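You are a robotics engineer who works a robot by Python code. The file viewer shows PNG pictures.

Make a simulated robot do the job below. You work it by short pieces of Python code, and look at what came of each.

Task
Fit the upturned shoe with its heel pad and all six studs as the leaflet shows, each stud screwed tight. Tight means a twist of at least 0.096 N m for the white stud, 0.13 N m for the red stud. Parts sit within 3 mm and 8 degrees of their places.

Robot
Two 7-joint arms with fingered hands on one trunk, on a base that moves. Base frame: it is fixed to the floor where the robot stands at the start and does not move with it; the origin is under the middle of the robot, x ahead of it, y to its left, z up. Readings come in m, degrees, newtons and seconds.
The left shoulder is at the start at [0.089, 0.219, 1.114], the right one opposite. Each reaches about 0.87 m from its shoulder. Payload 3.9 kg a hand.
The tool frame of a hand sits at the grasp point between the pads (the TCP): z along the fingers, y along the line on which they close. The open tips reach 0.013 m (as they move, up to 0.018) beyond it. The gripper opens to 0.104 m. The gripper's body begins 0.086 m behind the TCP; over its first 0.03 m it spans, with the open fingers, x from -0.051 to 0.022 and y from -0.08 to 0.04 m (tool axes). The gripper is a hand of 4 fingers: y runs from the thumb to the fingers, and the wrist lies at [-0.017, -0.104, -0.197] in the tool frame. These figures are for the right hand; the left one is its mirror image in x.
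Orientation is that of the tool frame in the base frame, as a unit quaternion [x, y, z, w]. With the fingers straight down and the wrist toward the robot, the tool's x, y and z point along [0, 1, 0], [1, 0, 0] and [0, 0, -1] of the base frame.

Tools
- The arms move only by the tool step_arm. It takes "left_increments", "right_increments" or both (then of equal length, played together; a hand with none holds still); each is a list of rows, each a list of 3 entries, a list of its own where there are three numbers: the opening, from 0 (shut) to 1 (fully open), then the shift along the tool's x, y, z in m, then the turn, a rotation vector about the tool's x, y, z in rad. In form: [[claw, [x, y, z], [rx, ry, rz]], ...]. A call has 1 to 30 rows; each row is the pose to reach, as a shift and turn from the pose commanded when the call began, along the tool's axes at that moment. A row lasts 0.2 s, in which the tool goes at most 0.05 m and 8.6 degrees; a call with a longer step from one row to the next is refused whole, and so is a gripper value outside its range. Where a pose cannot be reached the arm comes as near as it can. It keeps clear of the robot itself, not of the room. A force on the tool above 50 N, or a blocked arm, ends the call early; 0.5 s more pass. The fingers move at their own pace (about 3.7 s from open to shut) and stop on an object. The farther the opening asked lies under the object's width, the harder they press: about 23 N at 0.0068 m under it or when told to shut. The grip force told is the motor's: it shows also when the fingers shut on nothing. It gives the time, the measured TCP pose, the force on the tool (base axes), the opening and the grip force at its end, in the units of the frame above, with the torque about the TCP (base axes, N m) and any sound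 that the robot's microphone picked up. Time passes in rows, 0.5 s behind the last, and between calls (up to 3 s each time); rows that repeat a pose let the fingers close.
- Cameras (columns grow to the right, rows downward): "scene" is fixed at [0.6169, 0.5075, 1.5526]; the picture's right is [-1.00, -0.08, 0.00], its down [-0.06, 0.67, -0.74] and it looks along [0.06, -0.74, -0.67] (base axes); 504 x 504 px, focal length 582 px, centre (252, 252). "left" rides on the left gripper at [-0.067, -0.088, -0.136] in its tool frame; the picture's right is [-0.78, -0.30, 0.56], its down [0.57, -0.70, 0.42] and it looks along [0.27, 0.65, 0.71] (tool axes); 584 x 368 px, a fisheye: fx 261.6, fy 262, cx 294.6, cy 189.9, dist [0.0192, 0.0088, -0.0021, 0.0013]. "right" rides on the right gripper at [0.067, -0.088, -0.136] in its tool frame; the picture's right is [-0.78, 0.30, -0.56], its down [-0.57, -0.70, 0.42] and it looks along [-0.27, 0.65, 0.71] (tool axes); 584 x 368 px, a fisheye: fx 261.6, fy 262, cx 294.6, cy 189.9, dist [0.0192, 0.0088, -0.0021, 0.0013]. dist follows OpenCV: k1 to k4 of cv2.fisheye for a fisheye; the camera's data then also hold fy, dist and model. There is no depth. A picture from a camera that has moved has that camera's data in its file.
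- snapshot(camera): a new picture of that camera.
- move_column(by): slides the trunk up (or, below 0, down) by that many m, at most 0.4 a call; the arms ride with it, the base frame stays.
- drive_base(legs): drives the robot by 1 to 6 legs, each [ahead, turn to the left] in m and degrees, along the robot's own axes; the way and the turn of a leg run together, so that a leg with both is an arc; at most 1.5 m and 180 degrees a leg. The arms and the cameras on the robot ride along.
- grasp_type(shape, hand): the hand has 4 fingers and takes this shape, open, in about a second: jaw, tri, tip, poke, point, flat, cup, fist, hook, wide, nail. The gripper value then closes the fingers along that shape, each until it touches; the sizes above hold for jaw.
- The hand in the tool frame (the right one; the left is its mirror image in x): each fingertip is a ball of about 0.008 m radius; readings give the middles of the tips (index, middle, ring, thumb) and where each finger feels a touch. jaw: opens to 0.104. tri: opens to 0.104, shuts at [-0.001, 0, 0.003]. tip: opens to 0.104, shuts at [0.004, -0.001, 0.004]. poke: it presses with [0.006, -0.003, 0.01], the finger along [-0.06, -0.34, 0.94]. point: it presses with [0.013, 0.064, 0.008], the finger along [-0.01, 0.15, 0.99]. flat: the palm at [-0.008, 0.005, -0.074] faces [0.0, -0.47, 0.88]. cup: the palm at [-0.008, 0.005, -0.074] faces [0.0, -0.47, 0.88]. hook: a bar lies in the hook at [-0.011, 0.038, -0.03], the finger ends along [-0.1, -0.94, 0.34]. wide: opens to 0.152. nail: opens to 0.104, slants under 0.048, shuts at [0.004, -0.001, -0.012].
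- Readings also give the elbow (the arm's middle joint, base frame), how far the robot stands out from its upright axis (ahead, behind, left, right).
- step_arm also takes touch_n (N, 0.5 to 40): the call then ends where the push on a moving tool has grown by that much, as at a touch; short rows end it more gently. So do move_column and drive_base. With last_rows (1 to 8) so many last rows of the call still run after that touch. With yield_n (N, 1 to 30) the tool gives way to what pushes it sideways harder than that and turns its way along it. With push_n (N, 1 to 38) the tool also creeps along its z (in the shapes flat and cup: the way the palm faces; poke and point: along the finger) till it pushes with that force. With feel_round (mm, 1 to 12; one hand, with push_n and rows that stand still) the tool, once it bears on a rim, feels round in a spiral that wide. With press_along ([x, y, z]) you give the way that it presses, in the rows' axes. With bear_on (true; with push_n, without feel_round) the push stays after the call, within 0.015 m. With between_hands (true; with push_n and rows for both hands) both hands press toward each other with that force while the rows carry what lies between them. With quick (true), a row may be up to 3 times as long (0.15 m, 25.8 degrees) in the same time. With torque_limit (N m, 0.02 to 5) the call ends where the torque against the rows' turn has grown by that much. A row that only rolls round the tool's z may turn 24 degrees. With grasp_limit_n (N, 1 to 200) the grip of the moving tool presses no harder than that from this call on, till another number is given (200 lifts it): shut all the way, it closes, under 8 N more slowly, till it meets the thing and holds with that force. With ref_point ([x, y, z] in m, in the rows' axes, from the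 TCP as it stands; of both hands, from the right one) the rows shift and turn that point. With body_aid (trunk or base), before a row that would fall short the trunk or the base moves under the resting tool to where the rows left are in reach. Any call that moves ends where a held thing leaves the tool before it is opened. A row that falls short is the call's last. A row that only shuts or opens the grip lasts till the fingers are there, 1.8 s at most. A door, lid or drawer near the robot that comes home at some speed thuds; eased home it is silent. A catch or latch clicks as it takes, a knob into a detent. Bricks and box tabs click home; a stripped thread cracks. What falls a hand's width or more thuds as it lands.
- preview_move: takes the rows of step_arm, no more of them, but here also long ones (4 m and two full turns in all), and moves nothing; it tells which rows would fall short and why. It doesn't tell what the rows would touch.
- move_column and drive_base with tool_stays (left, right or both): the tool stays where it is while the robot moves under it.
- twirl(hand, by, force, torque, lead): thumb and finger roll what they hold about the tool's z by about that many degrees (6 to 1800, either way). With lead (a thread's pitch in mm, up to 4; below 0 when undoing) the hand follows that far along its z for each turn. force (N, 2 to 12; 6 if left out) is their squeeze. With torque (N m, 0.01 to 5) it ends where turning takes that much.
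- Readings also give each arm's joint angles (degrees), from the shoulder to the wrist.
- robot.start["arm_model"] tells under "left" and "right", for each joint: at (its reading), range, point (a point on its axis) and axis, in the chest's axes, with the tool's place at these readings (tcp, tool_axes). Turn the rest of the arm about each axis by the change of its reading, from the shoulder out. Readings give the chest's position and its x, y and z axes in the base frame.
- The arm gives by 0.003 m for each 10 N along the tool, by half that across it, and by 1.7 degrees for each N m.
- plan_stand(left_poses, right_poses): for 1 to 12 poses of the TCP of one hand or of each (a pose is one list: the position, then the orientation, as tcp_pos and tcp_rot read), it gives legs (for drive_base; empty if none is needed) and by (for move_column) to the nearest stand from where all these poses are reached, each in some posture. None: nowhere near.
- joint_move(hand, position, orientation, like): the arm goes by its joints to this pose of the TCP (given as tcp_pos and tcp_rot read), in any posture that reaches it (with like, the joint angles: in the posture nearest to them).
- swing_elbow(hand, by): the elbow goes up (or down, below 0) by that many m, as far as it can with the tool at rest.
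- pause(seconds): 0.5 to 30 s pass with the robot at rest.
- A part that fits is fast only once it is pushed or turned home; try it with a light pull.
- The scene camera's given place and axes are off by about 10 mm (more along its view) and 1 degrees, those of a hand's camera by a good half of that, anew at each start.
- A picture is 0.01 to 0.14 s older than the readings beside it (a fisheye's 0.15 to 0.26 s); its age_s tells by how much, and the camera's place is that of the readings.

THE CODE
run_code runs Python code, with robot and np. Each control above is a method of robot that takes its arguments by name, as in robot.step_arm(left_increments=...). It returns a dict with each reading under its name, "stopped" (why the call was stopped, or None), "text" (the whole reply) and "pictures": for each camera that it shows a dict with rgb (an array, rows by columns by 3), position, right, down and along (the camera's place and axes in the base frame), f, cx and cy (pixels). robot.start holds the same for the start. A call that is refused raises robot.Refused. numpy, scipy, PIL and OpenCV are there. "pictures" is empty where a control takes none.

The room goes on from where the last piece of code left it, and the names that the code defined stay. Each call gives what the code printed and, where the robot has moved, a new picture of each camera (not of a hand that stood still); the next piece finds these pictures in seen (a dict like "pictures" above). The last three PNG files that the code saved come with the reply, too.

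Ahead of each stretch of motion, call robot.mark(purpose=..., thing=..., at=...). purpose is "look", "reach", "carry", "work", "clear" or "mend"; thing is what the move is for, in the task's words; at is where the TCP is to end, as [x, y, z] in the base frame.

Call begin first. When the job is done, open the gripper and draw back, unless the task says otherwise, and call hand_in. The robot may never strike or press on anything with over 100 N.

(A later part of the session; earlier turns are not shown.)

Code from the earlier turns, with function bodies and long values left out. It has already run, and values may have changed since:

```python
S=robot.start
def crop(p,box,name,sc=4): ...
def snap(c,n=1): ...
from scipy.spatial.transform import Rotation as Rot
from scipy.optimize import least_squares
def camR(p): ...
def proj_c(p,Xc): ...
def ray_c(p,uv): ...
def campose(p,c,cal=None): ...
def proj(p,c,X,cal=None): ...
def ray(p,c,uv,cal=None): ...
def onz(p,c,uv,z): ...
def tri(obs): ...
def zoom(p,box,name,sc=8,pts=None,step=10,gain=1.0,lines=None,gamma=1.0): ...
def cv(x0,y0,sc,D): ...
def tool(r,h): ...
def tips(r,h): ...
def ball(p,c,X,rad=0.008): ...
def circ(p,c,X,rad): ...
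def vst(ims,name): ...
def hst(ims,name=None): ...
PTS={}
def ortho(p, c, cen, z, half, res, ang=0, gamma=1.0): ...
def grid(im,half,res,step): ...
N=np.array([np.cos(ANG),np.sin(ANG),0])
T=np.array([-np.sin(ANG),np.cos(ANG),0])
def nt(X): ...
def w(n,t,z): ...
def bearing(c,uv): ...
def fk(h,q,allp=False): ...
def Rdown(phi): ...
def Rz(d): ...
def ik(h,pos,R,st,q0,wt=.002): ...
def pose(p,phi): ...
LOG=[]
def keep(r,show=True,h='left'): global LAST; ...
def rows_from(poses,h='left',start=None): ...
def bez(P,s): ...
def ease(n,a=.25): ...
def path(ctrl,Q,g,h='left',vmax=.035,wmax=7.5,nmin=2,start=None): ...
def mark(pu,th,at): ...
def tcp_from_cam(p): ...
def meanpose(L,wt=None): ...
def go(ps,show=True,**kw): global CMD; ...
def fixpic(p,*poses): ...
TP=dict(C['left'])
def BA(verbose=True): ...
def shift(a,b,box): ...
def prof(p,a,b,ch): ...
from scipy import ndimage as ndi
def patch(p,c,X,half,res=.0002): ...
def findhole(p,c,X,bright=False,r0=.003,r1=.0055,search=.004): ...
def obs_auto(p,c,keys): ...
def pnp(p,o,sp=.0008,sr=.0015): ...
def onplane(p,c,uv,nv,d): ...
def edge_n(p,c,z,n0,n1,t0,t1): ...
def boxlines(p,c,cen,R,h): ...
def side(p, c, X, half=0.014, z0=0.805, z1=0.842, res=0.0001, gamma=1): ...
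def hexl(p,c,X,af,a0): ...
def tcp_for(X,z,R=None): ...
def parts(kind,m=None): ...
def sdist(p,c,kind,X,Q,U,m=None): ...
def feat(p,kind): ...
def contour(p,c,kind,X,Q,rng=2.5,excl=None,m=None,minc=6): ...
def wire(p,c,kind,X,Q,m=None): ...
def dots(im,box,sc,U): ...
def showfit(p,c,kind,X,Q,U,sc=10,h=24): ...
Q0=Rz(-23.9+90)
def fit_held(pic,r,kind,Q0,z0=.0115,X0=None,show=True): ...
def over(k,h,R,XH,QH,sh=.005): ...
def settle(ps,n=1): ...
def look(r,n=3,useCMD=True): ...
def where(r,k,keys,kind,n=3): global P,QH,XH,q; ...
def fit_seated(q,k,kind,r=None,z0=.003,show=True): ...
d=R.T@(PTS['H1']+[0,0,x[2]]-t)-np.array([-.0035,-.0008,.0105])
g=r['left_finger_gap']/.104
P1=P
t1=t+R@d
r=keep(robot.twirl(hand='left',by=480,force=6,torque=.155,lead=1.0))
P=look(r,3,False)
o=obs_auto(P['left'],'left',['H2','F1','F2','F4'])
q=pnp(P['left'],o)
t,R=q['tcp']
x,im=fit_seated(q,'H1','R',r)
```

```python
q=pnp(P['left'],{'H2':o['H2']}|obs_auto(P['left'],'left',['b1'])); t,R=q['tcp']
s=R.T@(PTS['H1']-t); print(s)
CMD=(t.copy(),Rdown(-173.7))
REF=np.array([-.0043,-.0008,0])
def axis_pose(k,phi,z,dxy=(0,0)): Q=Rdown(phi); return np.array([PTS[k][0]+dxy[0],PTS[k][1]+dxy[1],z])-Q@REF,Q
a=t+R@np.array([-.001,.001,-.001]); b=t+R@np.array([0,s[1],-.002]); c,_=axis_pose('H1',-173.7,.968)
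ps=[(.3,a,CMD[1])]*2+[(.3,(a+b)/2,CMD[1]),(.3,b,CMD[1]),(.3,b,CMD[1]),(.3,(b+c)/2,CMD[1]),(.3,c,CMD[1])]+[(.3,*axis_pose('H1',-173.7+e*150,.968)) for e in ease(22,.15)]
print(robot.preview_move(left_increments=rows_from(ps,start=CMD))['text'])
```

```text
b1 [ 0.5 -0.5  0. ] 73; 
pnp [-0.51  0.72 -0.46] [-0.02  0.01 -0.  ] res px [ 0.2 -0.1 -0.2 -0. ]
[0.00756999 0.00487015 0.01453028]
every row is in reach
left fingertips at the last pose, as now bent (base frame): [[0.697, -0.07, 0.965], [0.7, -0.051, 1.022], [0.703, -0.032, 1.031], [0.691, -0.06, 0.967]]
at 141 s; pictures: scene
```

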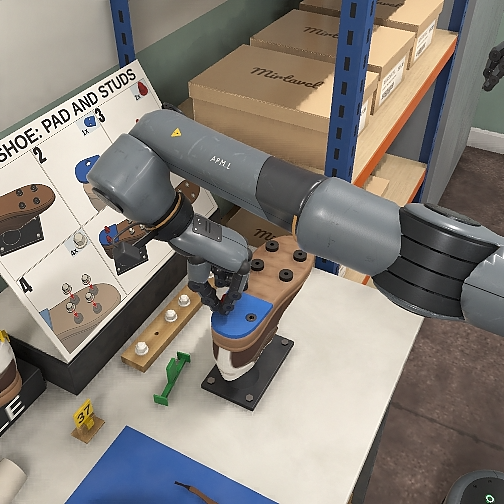

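```python
mark('mend','red stud',ps[-1][1])
r=go(settle(ps))
P=look(r,3,False); o=obs_auto(P['left'],'left',['H2','F1','F2','F4','b1','b2']); q=pnp(P['left'],o); t,R=q['tcp']; print((t-CMD[0])*1e3)
x,im=fit_seated(q,'H1','R',r,z0=.002); print('stud in tool',R.T@(PTS['H1']+[0,0,x[2]]-t))
hst([im,showfit(P['scene'],'scene','R',PTS['H1']+[0,0,x[2]],Rz(x[3]*1e3),[],16,18)],'a.png')
zoom(P['left'],(265,195,385,315),'b.png',7,gamma=.8)
PR=snap('right',4); zoom(PR,(60,0,130,60),'c.png',10,gamma=.7)
```

```text
t 147.0 stopped None | tcp [ 0.6987 -0.0622  0.9687] nt [0.664  0.2262 0.9687] phi -23.51 zax [ 0.0055 -0.0012 -1.    ]
    {'wrist_force': [0.8, -0.7, 0.5], 'torque': [-0.01, 0.0, -0.01], 'finger_gap': 0.0285, 'gripper_force': 0.1, 'shape': 'tip', 'fingertips': [[-0.0088, 0.0216, 0.0048], [0.0112, -0.004, -0.0463], [0.03, -0.0071, -0.0549], [0.0002, -0.0241, 0.0033]], 'joint angles': [118.9, 78.6, -122.6, 116.6, 72.1, -45.2, 70.8], 'elbow': [0.4257, 0.2793, 1.2591], "joints allow a turn about the tool's z of": [150.0, -150.0]} {}
    meas-cmd mm [array([ 0.3, -0.7,  0.7])] [array([-0.07, -0.32,  0.19])]
H2 [-0.5 -0.7  0. ] 56; F1 [ 0.1 -1.5  0. ] 37; F2 [-0.1 -1.3  0. ] 47; F4 [-0.3 -1.3  0. ] 56; b1 [-0.9 -0.7  0. ] 76; b2 [-0.5 -1.1  0. ] 80; 
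pnp [ 0.54  0.8  -0.54] [ 0.02 -0.04 -0.09] res px [-0.1 -0.2  0.1  0.5  0.1 -0.1  0.1 -0.1 -0.1 -0.2 -0.   0. ]
[ 0.1347065  -0.77311493 -0.0458864 ]
H1 seated fit mm [-0.53 -0.38  3.22 20.08] cost 0.192 91
stud in tool [-0.00366251 -0.00132202  0.01379946]
at 147 s; pictures: scene, left, a.png, b.png, c.png
```

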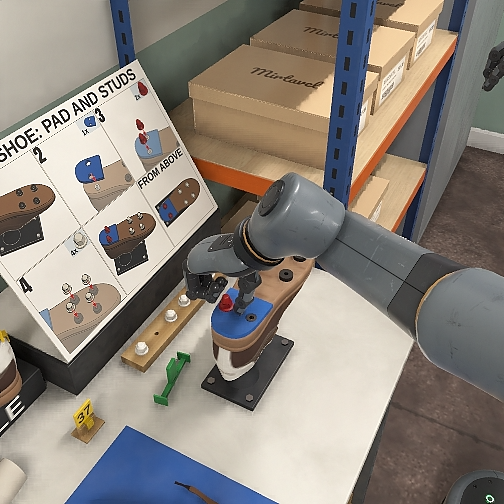

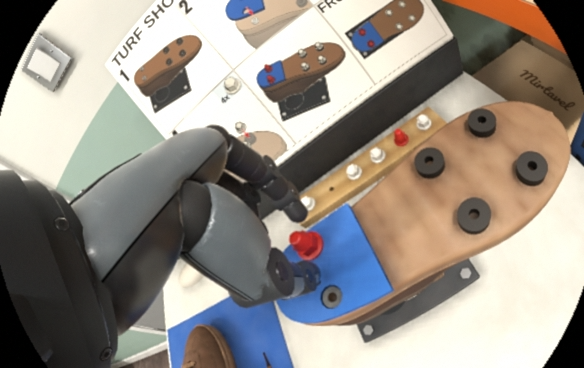

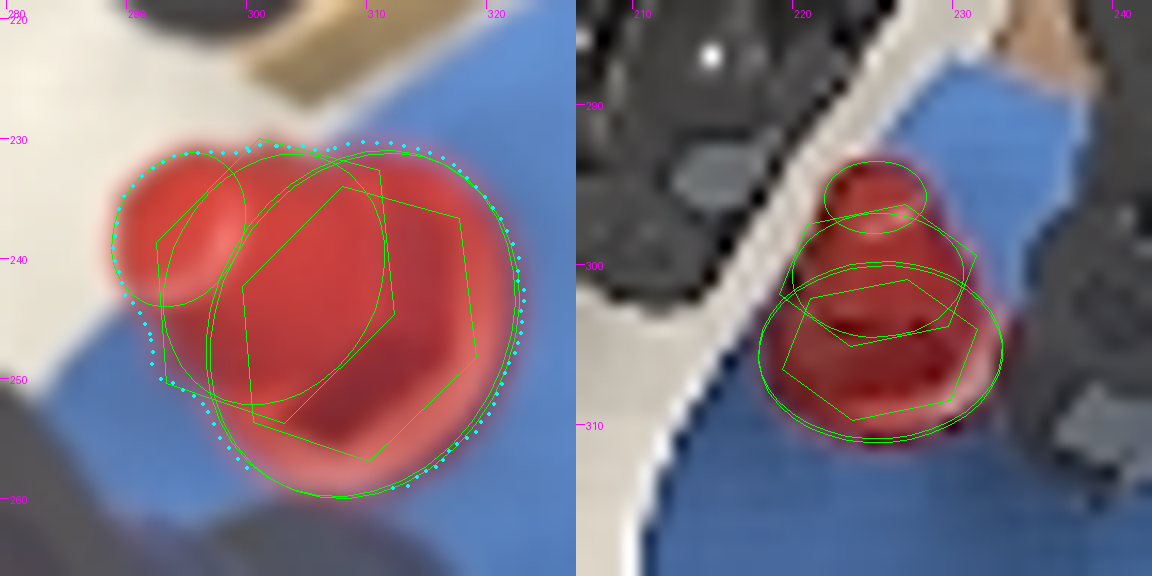

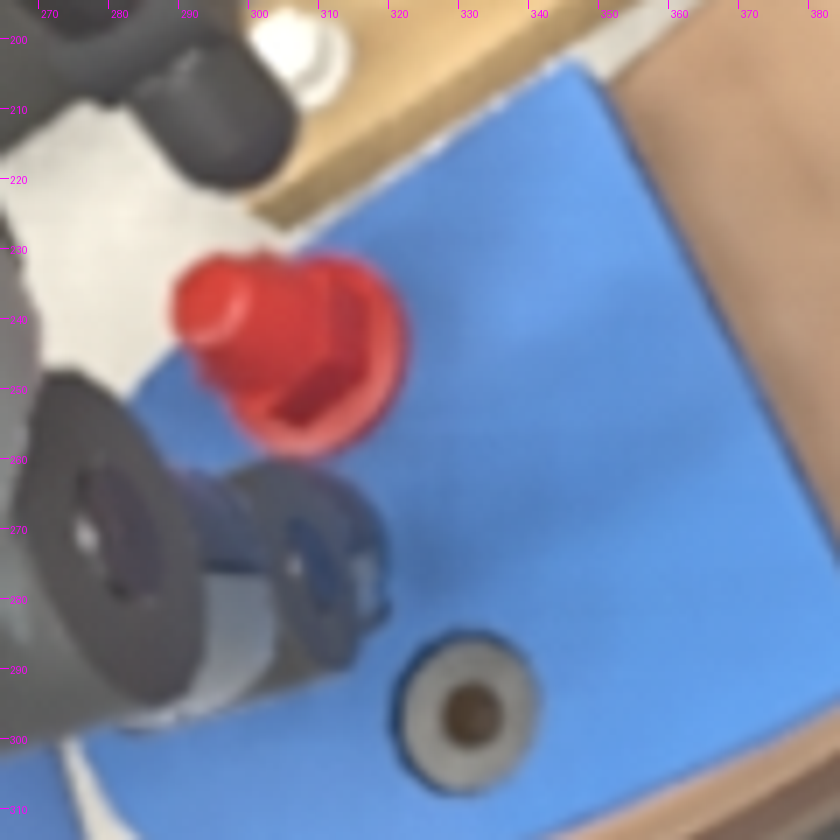

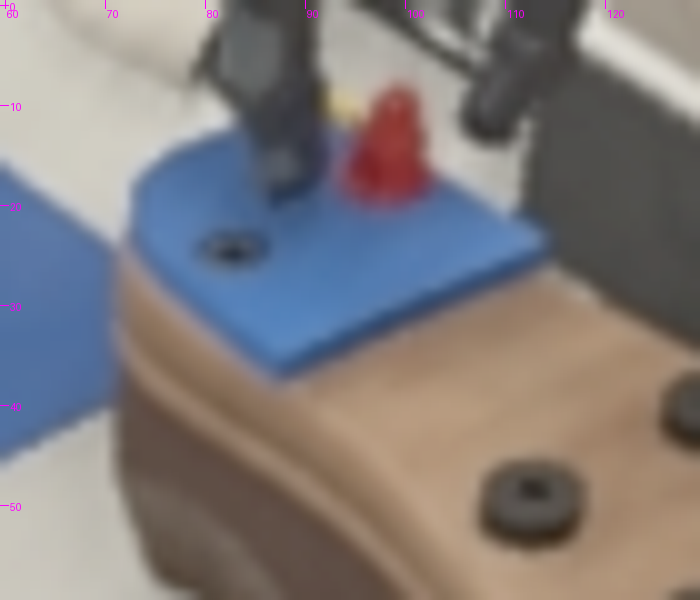

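```python
import time; w0=time.time()
CMD=(t.copy(),CMD[1]); p,Q=axis_pose('H1',-23.7,PTS['H1'][2]+x[2]+.0105)
mark('work','red stud',p-[0,0,.002])
r=go([(.22,(p+t)/2,Q),(.22,p,Q)],show=False); t1=p
r=keep(robot.twirl(hand='left',by=600,force=6)); print(time.time()-w0)
def seated(r,k,kind,keys,z0=.002):
    global P,q,t,R,x
    P=look(r,3,False); o=obs_auto(P['left'],'left',keys); q=pnp(P['left'],o); t,R=q['tcp']; print('tcp-cmd',((t-CMD[0])*1e3).round(1))
    x,im=fit_seated(q,k,kind,r,z0=z0); print('stud in tool',(R.T@(PTS[k]+[0,0,x[2]]-t)*1e3).round(1))
    hst([im,showfit(P['scene'],'scene',kind,PTS[k]+[0,0,x[2]],Rz(x[3]*1e3),[],16,18)],'a.png')
seated(r,'H1','R',['H2','F1','F2','F4','b1','b2'])
```

```text
t 184.5 stopped None | tcp [ 0.6949 -0.0647  0.9656] nt [0.6615 0.2224 0.9656] phi -83.46 zax [ 0.0103 -0.0054 -0.9999]
    {'wrist_force': [0.1, 0.1, -0.2], 'mean force': [0.32, -0.14, -0.45], 'torque': [-0.02, 0.0, 0.0], 'finger_gap': 0.0198, 'gripper_force': 0.0, 'shape': 'tip', 'fingertips': [[-0.0085, 0.0166, 0.0038], [0.0108, -0.0038, -0.0469], [0.0295, -0.0072, -0.0552], [0.0, -0.0188, 0.0031]], 'joint angles': [56.8, 68.9, -39.1, 97.6, 99.7, -69.7, -22.1], 'elbow': [0.4619, 0.2971, 1.0866]} {'fingers rolled': 600.0, 'strokes': 5}
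48.38197088241577
H2 [-0.5  0.1  0. ] 44; F1 [-0.7  0.1  0. ] 44; F2 [-0.7  0.3  0. ] 39; F4 [-0.7  0.7  0. ] 48; b1 [-0.3  0.1  0. ] 71; b2 [-0.3  0.1  0. ] 73; 
pnp [ 0.51 -0.    0.13] [-0.01  0.04  0.05] res px [ 0.  -0.  -0.   0.1 -0.   0.  -0.2 -0.1  0.1 -0.1  0.1  0. ]
tcp-cmd [-2.8 -3.7  1.2]
H1 seated fit mm [-0.9  -0.08  2.19 55.05] cost 0.168 68
stud in tool [ 0.2 -0.1 12.7]
at 184 s; pictures: scene, left, a.png
```

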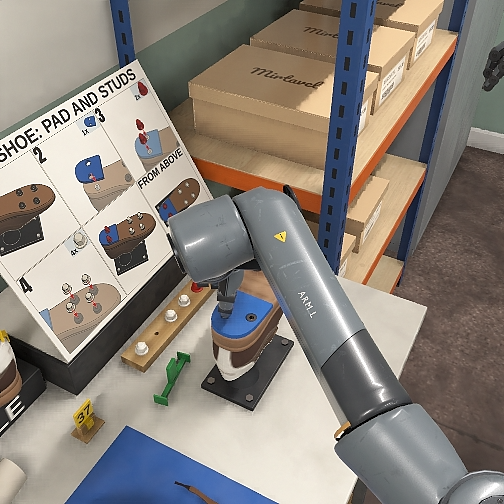

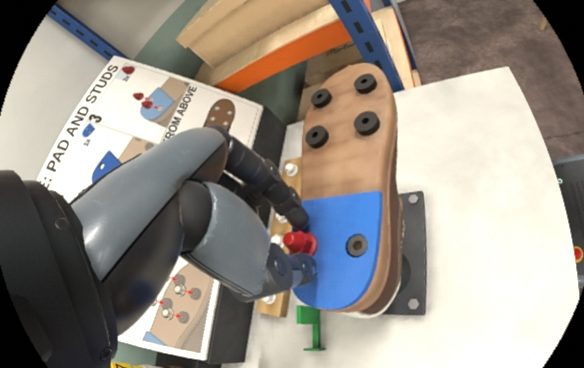

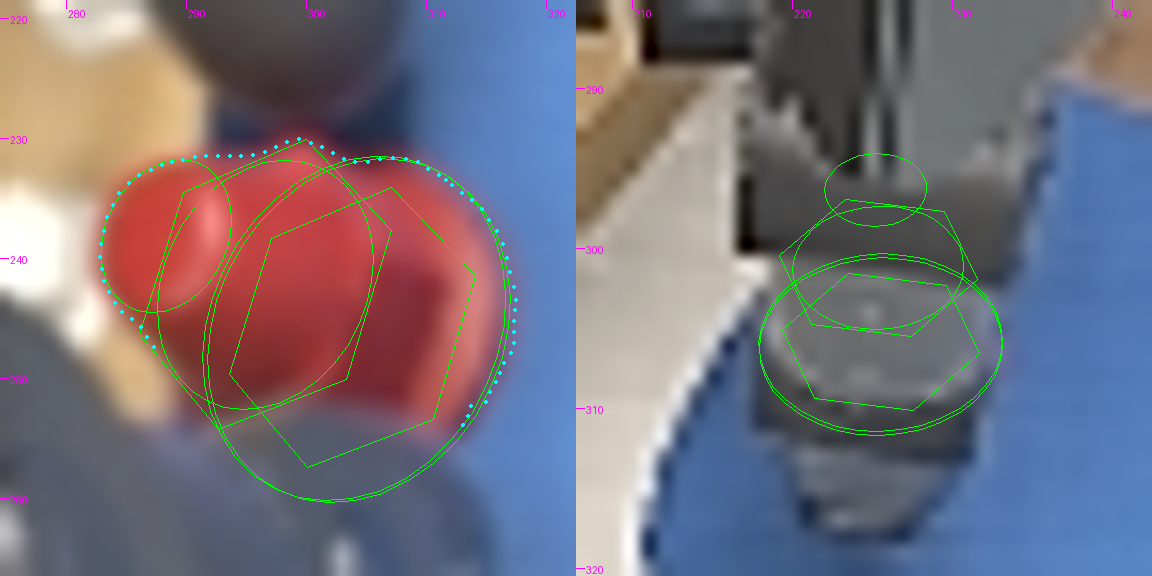

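```python
def ramp(total,vmax,acc):
    # cumulative angles with a trapezoid speed profile
    for n in range(1,40):
        v=np.minimum(vmax,np.minimum(np.arange(1,n+1),np.arange(n,0,-1))*acc)
        if v.sum()>=abs(total): return np.cumsum(v)/v.sum()*total
def rollrows(g,angs,dz=0.,d0=(0,0,0)):
    return [[float(g),[float(d0[0]),float(d0[1]),float(d0[2]+dz*a/angs[-1])],[0,0,float(np.radians(a))]] for a in angs]
refl=[float(v) for v in REF]
for rows in (rollrows(.25,ramp(-124,16,6)),rollrows(.25,ramp(56,12,5)),rollrows(.25,ramp(56,12,5),dz=.0004),rollrows(.25,ramp(-124,16,6),d0=(.004,0,.001))):
    try: print(robot.preview_move(left_increments=rows,ref_point=refl)['text'])
    except Exception as e: print('ERR',e)
st=(.0378,-.009,-24.4,1.10)
for k in ['H1','H2','F1','F2','F3','F4']:
    for seq in ([-24,10,30,45],[-24,-80,-120,-140,-160]):
        qq=np.array([52.3,68.7,-41.6,114.6,56.2,-78.4,54.6])
        for phi in seq:
            qq,e,el=ik('left',*axis_pose(k,phi,.965),st,qq)
            if phi in(30,45,-140,-160): print(k,phi,qq.round(0),round(e,4),nt(el).round(2))
```

```text
every row is in reach
left fingertips at the last pose, as now bent (base frame): [[0.707, -0.056, 0.962], [0.678, -0.055, 1.013], [0.664, -0.042, 1.022], [0.675, -0.073, 0.963]]
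every row is in reach
left fingertips at the last pose, as now bent (base frame): [[0.675, -0.073, 0.962], [0.703, -0.074, 1.013], [0.717, -0.086, 1.023], [0.707, -0.057, 0.963]]
every row is in reach
left fingertips at the last pose, as now bent (base frame): [[0.675, -0.073, 0.962], [0.703, -0.074, 1.013], [0.717, -0.086, 1.022], [0.707, -0.057, 0.963]]
every row is in reach
left fingertips at the last pose, as now bent (base frame): [[0.711, -0.055, 0.961], [0.682, -0.054, 1.012], [0.668, -0.042, 1.021], [0.679, -0.072, 0.962]]
H1 30 [ 98.  66. -95. 109.  71. -91. 117.] 0.0 [0.34 0.4  1.21]
H1 45 [ 107.   60. -104.  103.   82.  -94.  130.] 0.0 [0.35 0.37 1.24]
H1 -140 [  81.   52.  -59.   59.  124. -101.  -86.] 0.0 [0.38 0.37 1.13]
H1 -160 [  88.   44.  -70.   45.  127. -111. -107.] 0.0 [0.4  0.32 1.15]
H2 30 [ 99.  71. -94. 119.  71. -93. 121.] 0.0 [0.32 0.42 1.21]
H2 45 [ 109.   65. -105.  113.   83.  -95.  135.] 0.0 [0.34 0.39 1.24]
H2 -140 [ 75.  61. -56.  76. 126. -97. -79.] 0.0 [0.35 0.41 1.13]
H2 -160 [  85.   56.  -69.   67.  131. -106.  -99.] 0.0 [0.37 0.38 1.16]
F1 30 [ 108.   50. -101.  102.   80.  -91.  125.] 0.0 [0.38 0.32 1.24]
F1 45 [ 114.   43. -108.   94.   92.  -93.  136.] 0.0 [0.38 0.29 1.25]
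F1 -140 [ 82.  43. -57.  60. 120. -96. -77.] 0.0 [0.4  0.33 1.13]
F1 -160 [  90.   33.  -65.   43.  124. -108.  -99.] 0.0 [0.42 0.27 1.15]
F2 30 [ 111.   41. -102.   96.   84.  -91.  128.] 0.0 [0.39 0.28 1.24]
F2 45 [ 116.   34. -108.   88.   97.  -93.  137.] 0.0 [0.39 0.24 1.26]
F2 -140 [ 83.  37. -56.  59. 118. -94. -73.] 0.0 [0.41 0.3  1.12]
F2 -160 [  91.   26.  -62.   38.  120. -107.  -97.] 0.0 [0.42 0.23 1.14]
F3 30 [ 111.   55. -102.  113.   82.  -92.  132.] 0.0 [0.36 0.34 1.25]
F3 45 [ 118.   48. -109.  106.   94.  -93.  142.] 0.0 [0.37 0.3  1.27]
F3 -140 [ 76.  52. -54.  80. 122. -91. -69.] 0.0 [0.38 0.38 1.12]
F3 -160 [  85.   47.  -64.   69.  129. -101.  -89.] 0.0 [0.4  0.34 1.14]
F4 30 [ 115.   46. -104.  108.   87.  -91.  134.] 0.0 [0.38 0.29 1.26]
F4 45 [ 121.   39. -109.  100.  100.  -92.  144.] 0.0 [0.37 0.26 1.28]
F4 -140 [ 78.  47. -54.  79. 120. -89. -65.] 0.0 [0.39 0.35 1.11]
F4 -160 [ 86.  41. -63.  67. 127. -99. -85.] 0.0 [0.41 0.31 1.14]
at 184 s; pictures: scene
```

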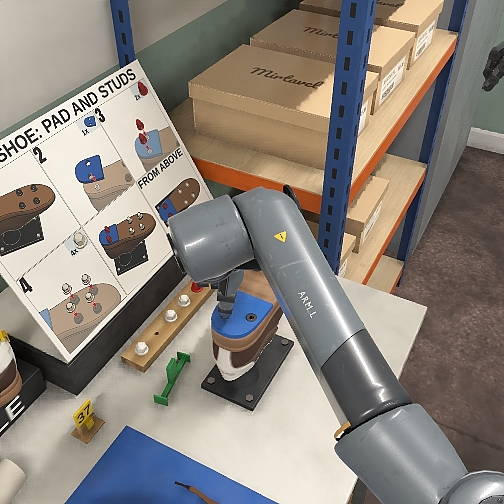

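```python
def phi_of(R): return float(np.degrees(np.arctan2(R[1,1],R[0,1])))
def goref(ps,show=True,**kw):
    global CMD
    t0,R0=CMD; rows=rows_from([(g,np.array(p)+Q@REF,Q) for g,p,Q in ps],start=(t0+R0@REF,R0))
    r=robot.step_arm(left_increments=rows,ref_point=[float(v) for v in REF],**kw); keep(r,False)
    t,R=tool(r,'left')
    if r['stopped'] is None: CMD=(np.array(ps[-1][1],float),ps[-1][2])
    else:
        i=int(np.argmin([np.linalg.norm(Rot.from_matrix(Q.T@R).as_rotvec())+np.linalg.norm(p-t) for g,p,Q in ps])); Q=Rdown(phi_of(R))
        CMD=(ps[i][1]+ps[i][2]@REF-Q@REF,Q)
    if show: brief(r)
    return r
def brief(r):
    t,R=tool(r,'left')
    print('t',r['t'],'| phi %.1f'%phi_of(R),'ref',(nt(t+R@REF)*1e3).round(1),'tilt',R[:2,2].round(3),'F',r.get('left_mean force',r['left_wrist_force']),'T',r['left_torque'],'gap',r['left_finger_gap'],'grip',r['left_gripper_force'],
      '\n     tips',r['left_fingertips'][0],r['left_fingertips'][3],'touch',r.get('left_touch'),'| stop:',r['stopped'],{k:v for k,v in r.items() if k not in S and not k.startswith(('left','right','stopped','cmd'))})
def back(k,phi,z,g=.26,grip=8,dxy=(0,0),close=True):
    p0=phi_of(CMD[1]); z0=CMD[0][2]; a=ramp(phi-p0,18,6)
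    ps=[(g,*axis_pose(k,p0,max(z0,z)+.0005,dxy))]+[(g,*axis_pose(k,p0+v,z+(.001 if i<len(a)-1 else 0),dxy)) for i,v in enumerate(a)]
    if close: ps+=[(0.,*axis_pose(k,phi,z,dxy))]
    return goref(ps,grasp_limit_n=grip)
def fwd(k,by,z,lim,vmax=10,acc=4,dxy=(0,0),**kw):
    p0=phi_of(CMD[1]); z0=CMD[0][2]
    return goref([(0.,*axis_pose(k,p0-v,z0+(z-z0)*v/by,dxy)) for v in ramp(by,vmax,acc)],torque_limit=lim,**kw)
CMD=(t.copy(),Rot.from_rotvec([0,.004,0]).as_matrix()@R)
r=back('H1',41,.965)
r=fwd('H1',180,.9647,.08)
```

```text
t 188.6 | phi 40.8 ref [663.5 223.3 964.6] tilt [0.009 0.   ] F [1.5, 0.3, -0.2] T [0.0, -0.02, 0.02] gap 0.0114 grip 6.7 
     tips [-0.008, 0.01, 0.0045] [-0.0002, -0.0159, 0.0008] touch [[-0.0062, 0.006, 0.0049], None, None, [-0.0021, -0.0103, 0.0027]] | stop: None {}
t 192.7 | phi -115.7 ref [662.9 221.3 966. ] tilt [ 0.005 -0.005] F [-0.4, -1.2, 1.2] T [0.02, 0.05, 0.06] gap 0.0101 grip 8.3 
     tips [-0.0079, 0.0115, 0.0042] [-0.0002, -0.0151, 0.0034] touch [[-0.0082, 0.0068, 0.0046], None, None, [-0.0007, -0.0087, 0.0039]] | stop: stopped in row 18 (left hand): the torque grew by the amount asked; the commanded pose is now the measured one {}
at 193 s; pictures: scene, left
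```

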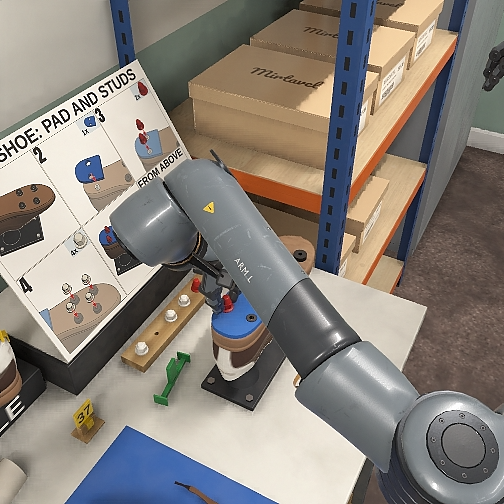

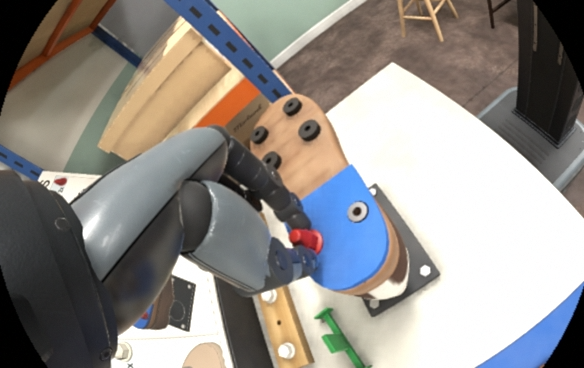

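```python
seated(r,'H1','R',['H2','F2','F4','b1'])
PR=snap('right',4); zoom(PR,(60,0,130,60),'c.png',10,gamma=.7)
zoom(P['left'],(265,185,385,295),'b.png',7,gamma=.8)
```

```text
H2 [-1.3 -0.7  0. ] 125; F2 [-0.3 -2.5  0. ] 37; F4 [-0.7 -1.9  0. ] 40; b1 [-0.9 -0.9  0. ] 127; 
pnp [ 0.82  0.36 -0.7 ] [ 0.06  0.   -0.14] res px [-0.5  0.3  0.5 -0.2  0.2 -0.2  0.2  0. ]
tcp-cmd [ 0.3 -0.4  0.4]
H1 seated fit mm [-0.62  0.08  1.5  -1.87] cost 0.15 71
stud in tool [-4.8 -1.  12.7]
at 193 s; pictures: a.png, c.png, b.png
```

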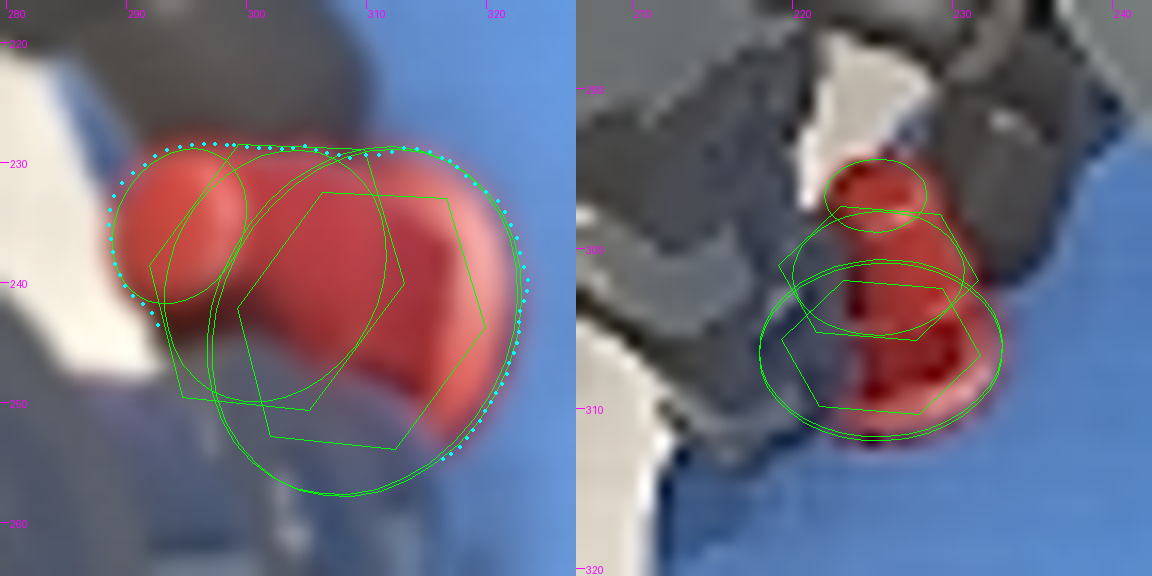

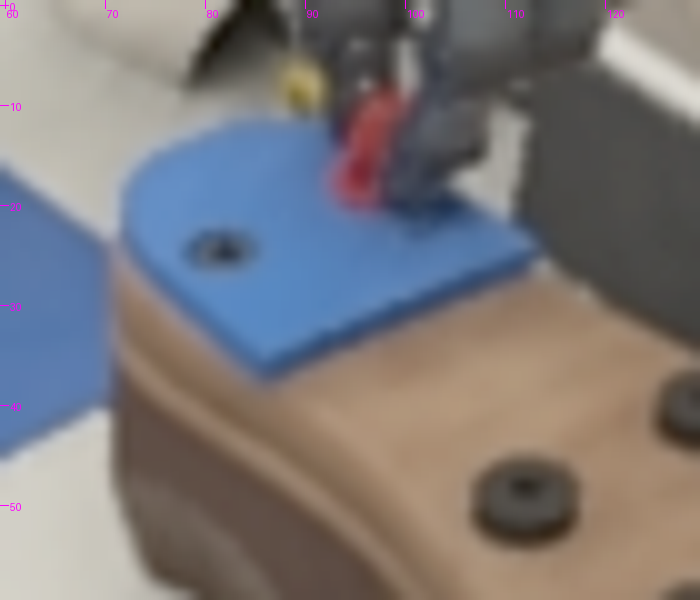

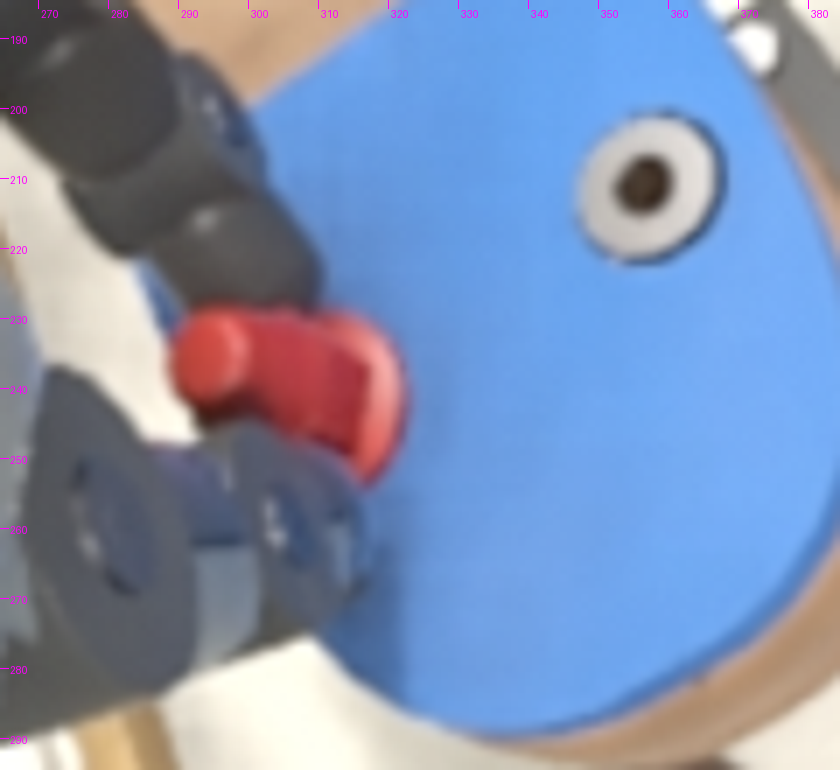

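```python
def tz(r):
    t,R=tool(r,'left'); F=np.array(r.get('left_mean force',r['left_wrist_force']))
    return float(r['left_torque'][2]+np.cross(-R@REF,F)[2])
def meas(r,n=3):
    v=[tz(r)]
    for _ in range(n): r=keep(robot.pause(seconds=.5),False); v.append(tz(r))
    print('   torque about stud',np.round(v,3),'mean %.3f'%np.mean(v),'grip',r['left_gripper_force']); return float(np.mean(v))
r=goref([(0.,*axis_pose('H1',phi_of(CMD[1]),.9643))]*2,grasp_limit_n=18)
T0=meas(r)
```

```text
t 193.6 | phi -115.4 ref [662.8 221.1 965.9] tilt [ 0.003 -0.007] F [-3.3, -0.7, -0.2] T [-0.06, 0.01, 0.11] gap 0.0094 grip 18.1 
     tips [-0.0079, 0.0115, 0.0042] [0.0002, -0.0139, 0.0021] touch [[-0.0087, 0.0061, 0.005], None, None, [-0.0004, -0.0081, 0.0031]] | stop: None {}
   torque about stud [0.099 0.151 0.131 0.191] mean 0.143 grip 17.7
at 195 s; pictures: scene
```

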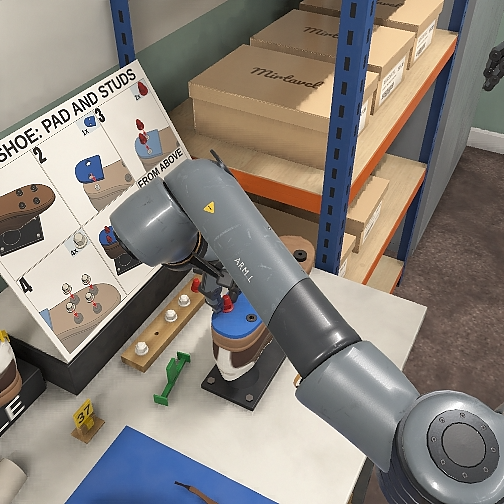

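```python
r=fwd('H1',6,.9643,.04,vmax=1,acc=1)
T0=meas(r,4)
print(r['text'][-300:])
seated(r,'H1','R',['H2','F2','F4','b1'])
```

```text
t 197.2 | phi -121.1 ref [662.5 221.  964.5] tilt [ 0.003 -0.011] F [-1.4, 0.1, 0.1] T [-0.02, 0.0, 0.17] gap 0.0091 grip 18.1 
     tips [-0.0079, 0.0115, 0.0042] [-0.0002, -0.014, 0.0027] touch [[-0.0076, 0.0063, 0.005], None, None, [-0.0004, -0.0082, 0.0031]] | stop: None {}
   torque about stud [0.166 0.124 0.137 0.148 0.136] mean 0.142 grip 17.8
out the tool's z of: [40.0, -250.0]
trunk travel left (down, up): [-0.554, 0.386]
robot x, y, heading: [0.0373, -0.0078, -24.5]
stands out: [0.703, 0.235, 0.474, 0.58]
chest position: [0.0374, -0.0078, 1.1012]
chest axes: [[0.9105, -0.4135, 0.0003], [0.4135, 0.9105, 0.0002], [-0.0003, -0.0001, 1.0]]
H2 [-0.5 -0.5  0. ] 145; F2 [-0.3 -1.5  0. ] 35; F4 [-0.3 -0.7  0. ] 41; b1 [-0.1 -1.1  0. ] 124; 
pnp [ 0.34  0.56 -0.12] [ 0.07  0.03 -0.02] res px [-0.3  0.1  0.2  0.  -0.1 -0.1  0.3 -0. ]
tcp-cmd [-0.1 -0.8  0.5]
H1 seated fit mm [-0.4   0.11  1.79 50.88] cost 0.234 68
stud in tool [-4.7 -1.7 12.1]
at 199 s; pictures: scene, left, a.png
```

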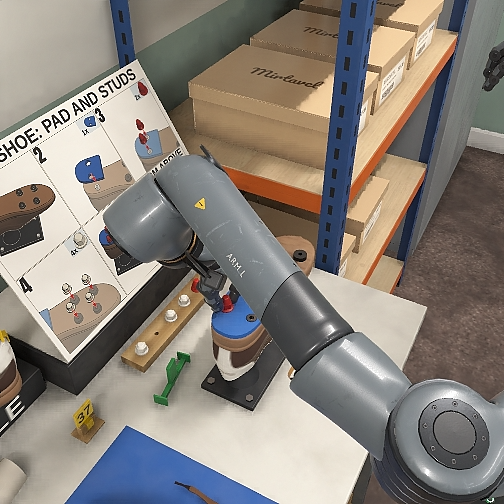

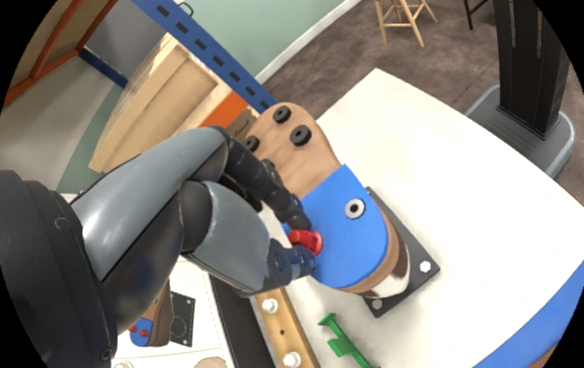

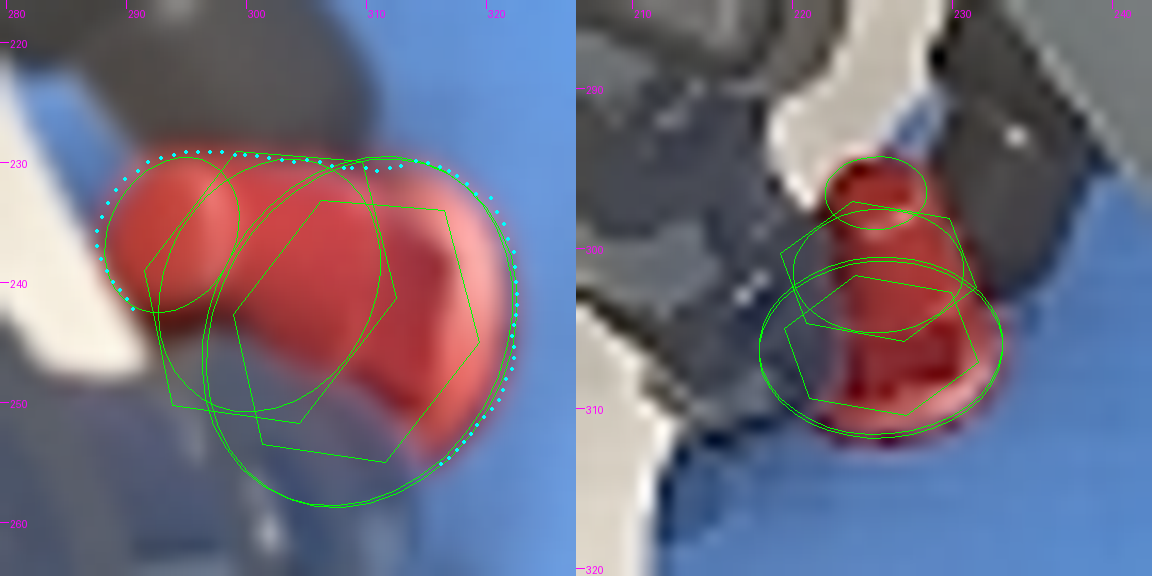

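```python
L_=[l for l in LOG if 'scene' in l['pictures'] and l['t']>185]
print([(l['t'],list(l['pictures'])) for l in L_])
hst([zoom(l['pictures']['scene'],(214,290,238,316),None,14,gamma=.8) for l in L_]+[zoom(P['scene'],(214,290,238,316),None,14,gamma=.8)],'a.png')
v=np.array([l['left_torque'][2] for l in LOG if l['t']<57]); print(v.mean(),v.std(),len(v))
grid(ortho(q,'left',PTS['H1'],.9535,.02,.00005,0,gamma=.8),.02,.00005,.005).save('b.png')
```

```text
[]
0.0036363636363636364 0.01746306610208959 22
at 199 s; pictures: a.png, b.png
```

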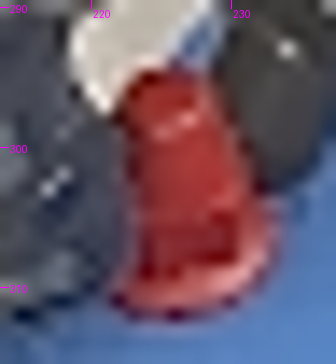

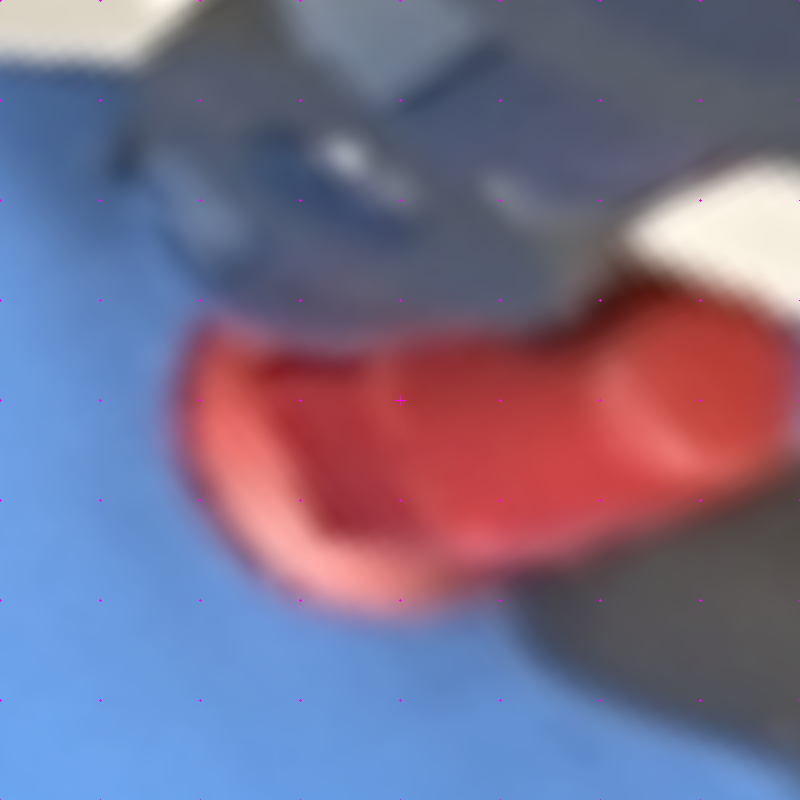

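```python
q1=q
r=fwd('H1',9,.9643,.035,vmax=1.5,acc=1.5)
T0=meas(r,4)
seated(r,'H1','R',['H2','F2','F4','b1'])
hst([grid(ortho(a,'left',PTS['H1'],.9535,.014,.00005,0,gamma=.8),.014,.00005,.005) for a in (q1,q)],'b.png')
```

```text
t 200.5 | phi -125.4 ref [662.6 220.8 964.5] tilt [ 0.003 -0.009] F [-1.4, 0.3, 0.0] T [-0.02, 0.04, 0.14] gap 0.009 grip 18.3 
     tips [-0.0079, 0.0115, 0.0042] [-0.0006, -0.0137, 0.0026] touch [[-0.0071, 0.0055, 0.0053], None, None, [-0.001, -0.009, 0.003]] | stop: stopped in row 4 (left hand): the torque grew by the amount asked; the commanded pose is now the measured one {}
   torque about stud [0.137 0.138 0.138 0.139 0.168] mean 0.144 grip 18.3
H2 [-0.7 -0.7  0. ] 154; F2 [-0.7  0.9  0. ] 8; F4 [-1.3 -0.9  0. ] 39; b1 [-0.3 -1.1  0. ] 125; 
pnp [0.79 0.89 0.31] [0.01 0.04 0.07] res px [ 0.1  0.1 -0.5 -0.2  0.1  0.5  0.3 -0.2]
tcp-cmd [ 0.1 -0.7  1.3]
H1 seated fit mm [-0.19  0.3   2.54 44.12] cost 0.218 66
stud in tool [-4.9 -1.4 12.1]
at 203 s; pictures: scene, left, a.png, b.png
```

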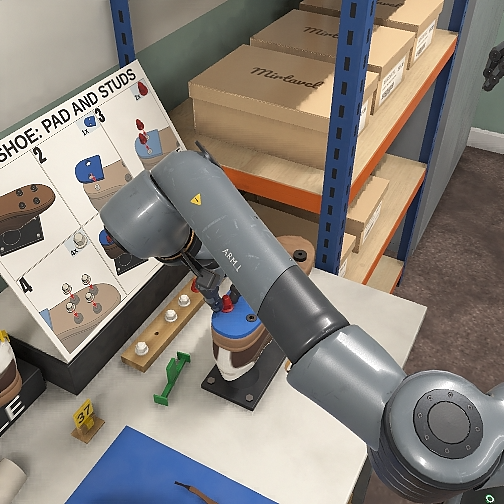

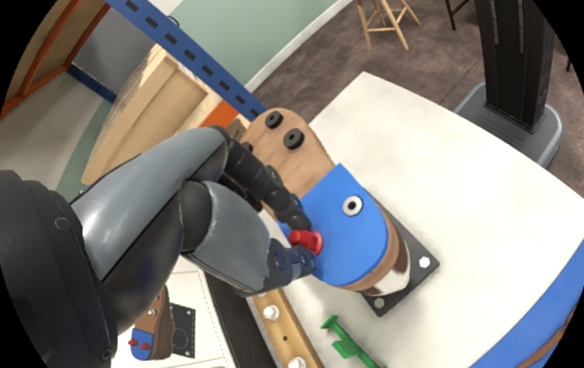

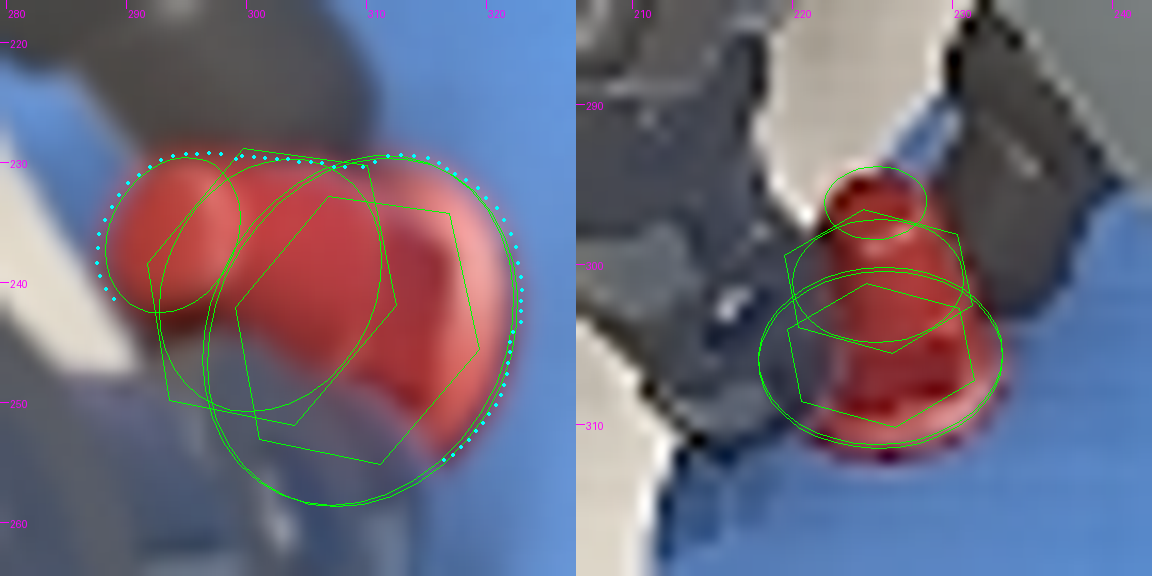

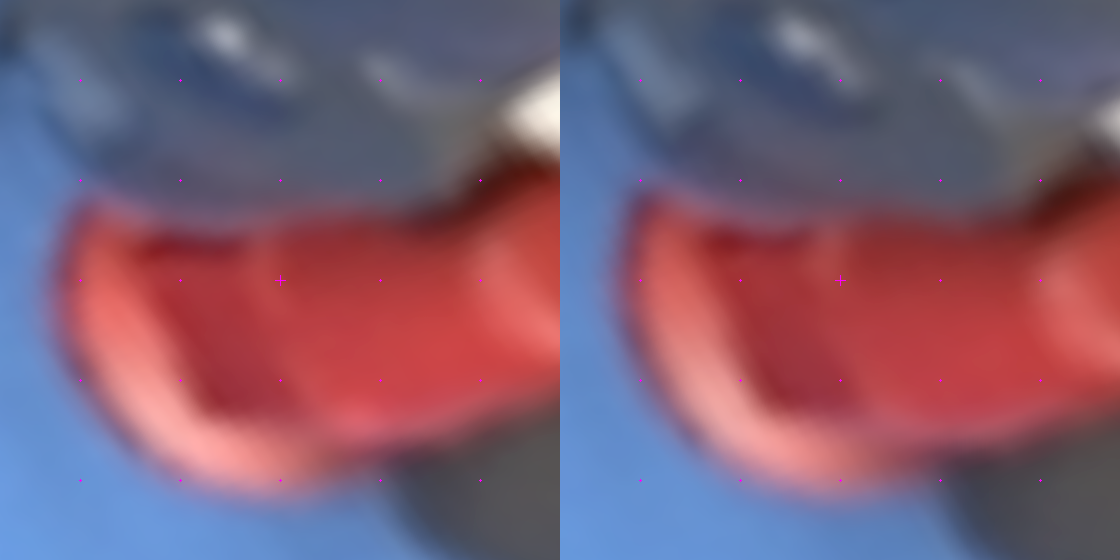

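```python
Rs=Rot.from_rotvec(np.radians(-3)*T).as_matrix()@Rdown(-23.9+3)
def path2(start,ctrl,Q,g,f0,f1,vmax=.035,wmax=8.2):
    # like path, but the turn runs between the fractions f0 and f1 of the way
    t,R=start; ss=np.linspace(0,1,400); C=np.array([bez([t]+list(ctrl),s) for s in ss]); L=np.r_[0,np.cumsum(np.linalg.norm(np.diff(C,axis=0),axis=1))]
    rv=Rot.from_matrix(R.T@Q).as_rotvec(); fr=np.clip((L/L[-1]-f0)/(f1-f0),0,1)
    c=np.maximum(np.diff(L)/vmax,np.diff(fr)*np.degrees(np.linalg.norm(rv))/wmax); c=np.maximum(c,ndi.uniform_filter1d(c,60,mode='nearest')); c=np.r_[0,np.cumsum(c)]
    for n in range(3,40):
        e=ease(n,min(.25,2.5/n))
        if np.diff(np.r_[0,e]).max()*c[-1]<=1: break
    si=np.interp(e*c[-1],c,ss)
    return [(g,bez([t]+list(ctrl),s),R@Rot.from_rotvec(rv*np.interp(s,ss,fr)).as_matrix()) for s in si]
def to_rack(k,name,prev):
    global P,q,t,R
    p,Q=CMD; hov=tcp_for(PTS[k],.862)-.004*N
    mark('clear',prev,p+[0,0,.02])
    r=go([(.26,p+[0,0,.0005],Q),(.26,p+[0,0,.002],Q),(.26,p+[0,0,.009],Q),(.26,p+[0,0,.02],Q)],show=False)
    if r['stopped']: brief(r); return r
    mark('reach',name,tcp_for(PTS[k],.825))
    ps=settle(path2(CMD,[CMD[0]+[0,0,.03],hov+[0,0,.2]-.02*N,hov+[0,0,.1]-.005*N,hov],Rs,.22,.03,.7))
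    r=go(ps,show=False); brief(r); print(r['left_joint angles'],r['left_elbow'])
    return r
def rack_fit(r,k):
    global P,q
    P=look(r,3,False); q=P['left']; t,R=q['tcp']; print('tcp-cmd',((t-CMD[0])*1e3).round(1))
    tb=proj(TP,'left',np.array(r['left_fingertips'][3]))[0]
    def excl(u):
        a=tb; b=tb+np.array([-30,-6.]); s=np.clip((u-a)@(b-a)/((b-a)@(b-a)),0,1); return np.linalg.norm(u-a-s*(b-a))<14.5
    x=PTS[k][:2].copy()
    for rng in (4.5,3,2):
        U=contour(q,'left',k[0],np.r_[x,.8161],Q0,rng,excl)
        s=least_squares(lambda x:sdist(q,'left',k[0],np.r_[x,.8161],Q0,U)/.6,x,x_scale=.001,loss='soft_l1'); x=s.x
    X=np.r_[x,PTS[k][2]]; print(k,'offset nt mm',(nt(X-PTS[k])*1e3).round(1),'rms',(np.std(s.fun)*.6).round(2),len(U))
    hst([showfit(q,'left',k[0],np.r_[x,.8161],Q0,U,12),showfit(P['scene'],'scene',k[0],np.r_[x,.8161],Q0,[],16,18)],'a.png')
    return X
r=to_rack('R2','red stud','red stud')
XR=rack_fit(r,'R2')
```

```text
t 208.9 | phi -21.3 ref [794.4  91.9 868.7] tilt [ 0.055 -0.028] F [-0.2, -0.7, 0.4] T [0.0, 0.01, 0.01] gap 0.0216 grip 0.1 
     tips [-0.0083, 0.0181, 0.0037] [0.0003, -0.0203, 0.0031] touch None | stop: None {}
[73.9, 39.9, -74.8, 76.0, 47.7, -59.9, 66.2] [0.4949, 0.1348, 1.0738]
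tcp-cmd [-1.  -3.1  2.2]
R2 offset nt mm [-0.2 -0.8  0. ] rms 0.24 83
at 209 s; pictures: scene, left, a.png
```

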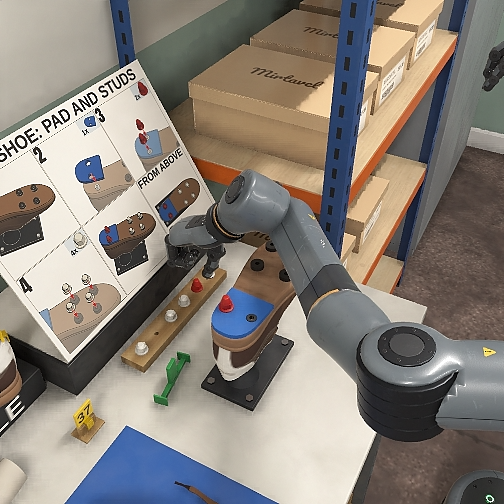

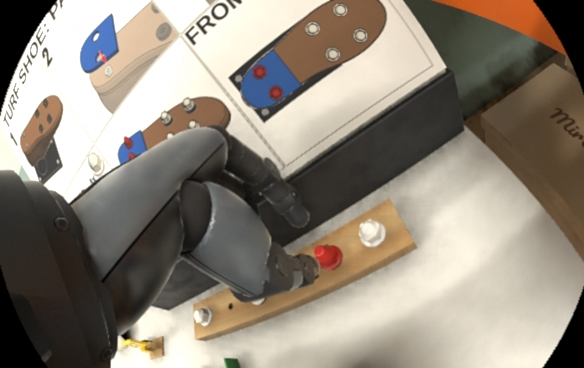

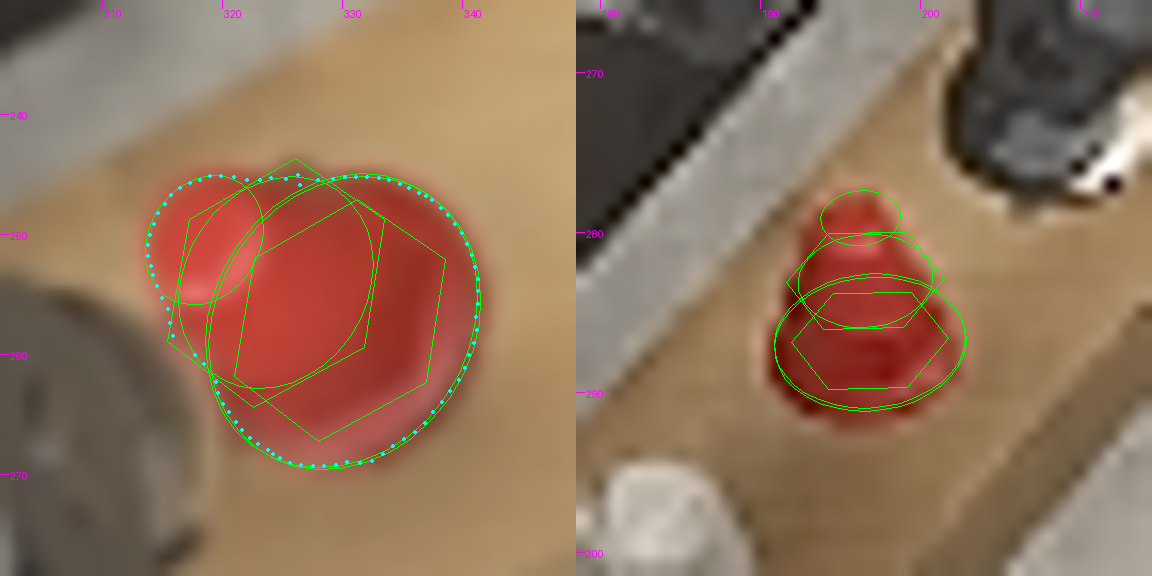

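```python
def down(XR,back_=.002):
    global CMD
    t,R=q['tcp']; CMD=(t.copy(),meanpose([(t,R),(t,R),(t,R),CMD])[1])
    g1=tcp_for(XR,.838)-(back_+.0005)*N; g0=tcp_for(XR,.8215)-back_*N
    ps=path([g1],Rs,.22,vmax=.012,start=CMD)+[(.22,g1+(g0-g1)*s,Rs) for s in (.25,.45,.6,.72,.82,.91,1)]
    r=go(ps,show=False,touch_n=2); brief(r); return r
r=down(XR); XR2=rack_fit(r,'R2'); t,R=q['tcp']; print('stud in tool',(R.T@(np.r_[XR2[:2],.824]-t)*1e3).round(1))
```

```text
t 212.2 | phi -20.9 ref [795.9  94.5 827.7] tilt [ 0.048 -0.023] F [0.4, 0.1, 2.2] T [0.02, 0.08, 0.0] gap 0.0229 grip 0.2 
     tips [-0.0083, 0.0181, 0.0037] [0.0011, -0.0197, 0.0026] touch [None, None, None, [0.0004, -0.0202, 0.0102]] | stop: stopped in row 10 (left hand): the force on the tool changed by as much as was asked; the commanded pose now lies on the row's line, as far along as the tool got {'the left forearm leant on something, up to 13 N': ''}
tcp-cmd [ 0.1 -0.2  3.2]
R2 offset nt mm [-0.3 -1.3  0. ] rms 0.29 89
stud in tool [-4.7  0.9  4.4]
at 212 s; pictures: scene, left, a.png
```

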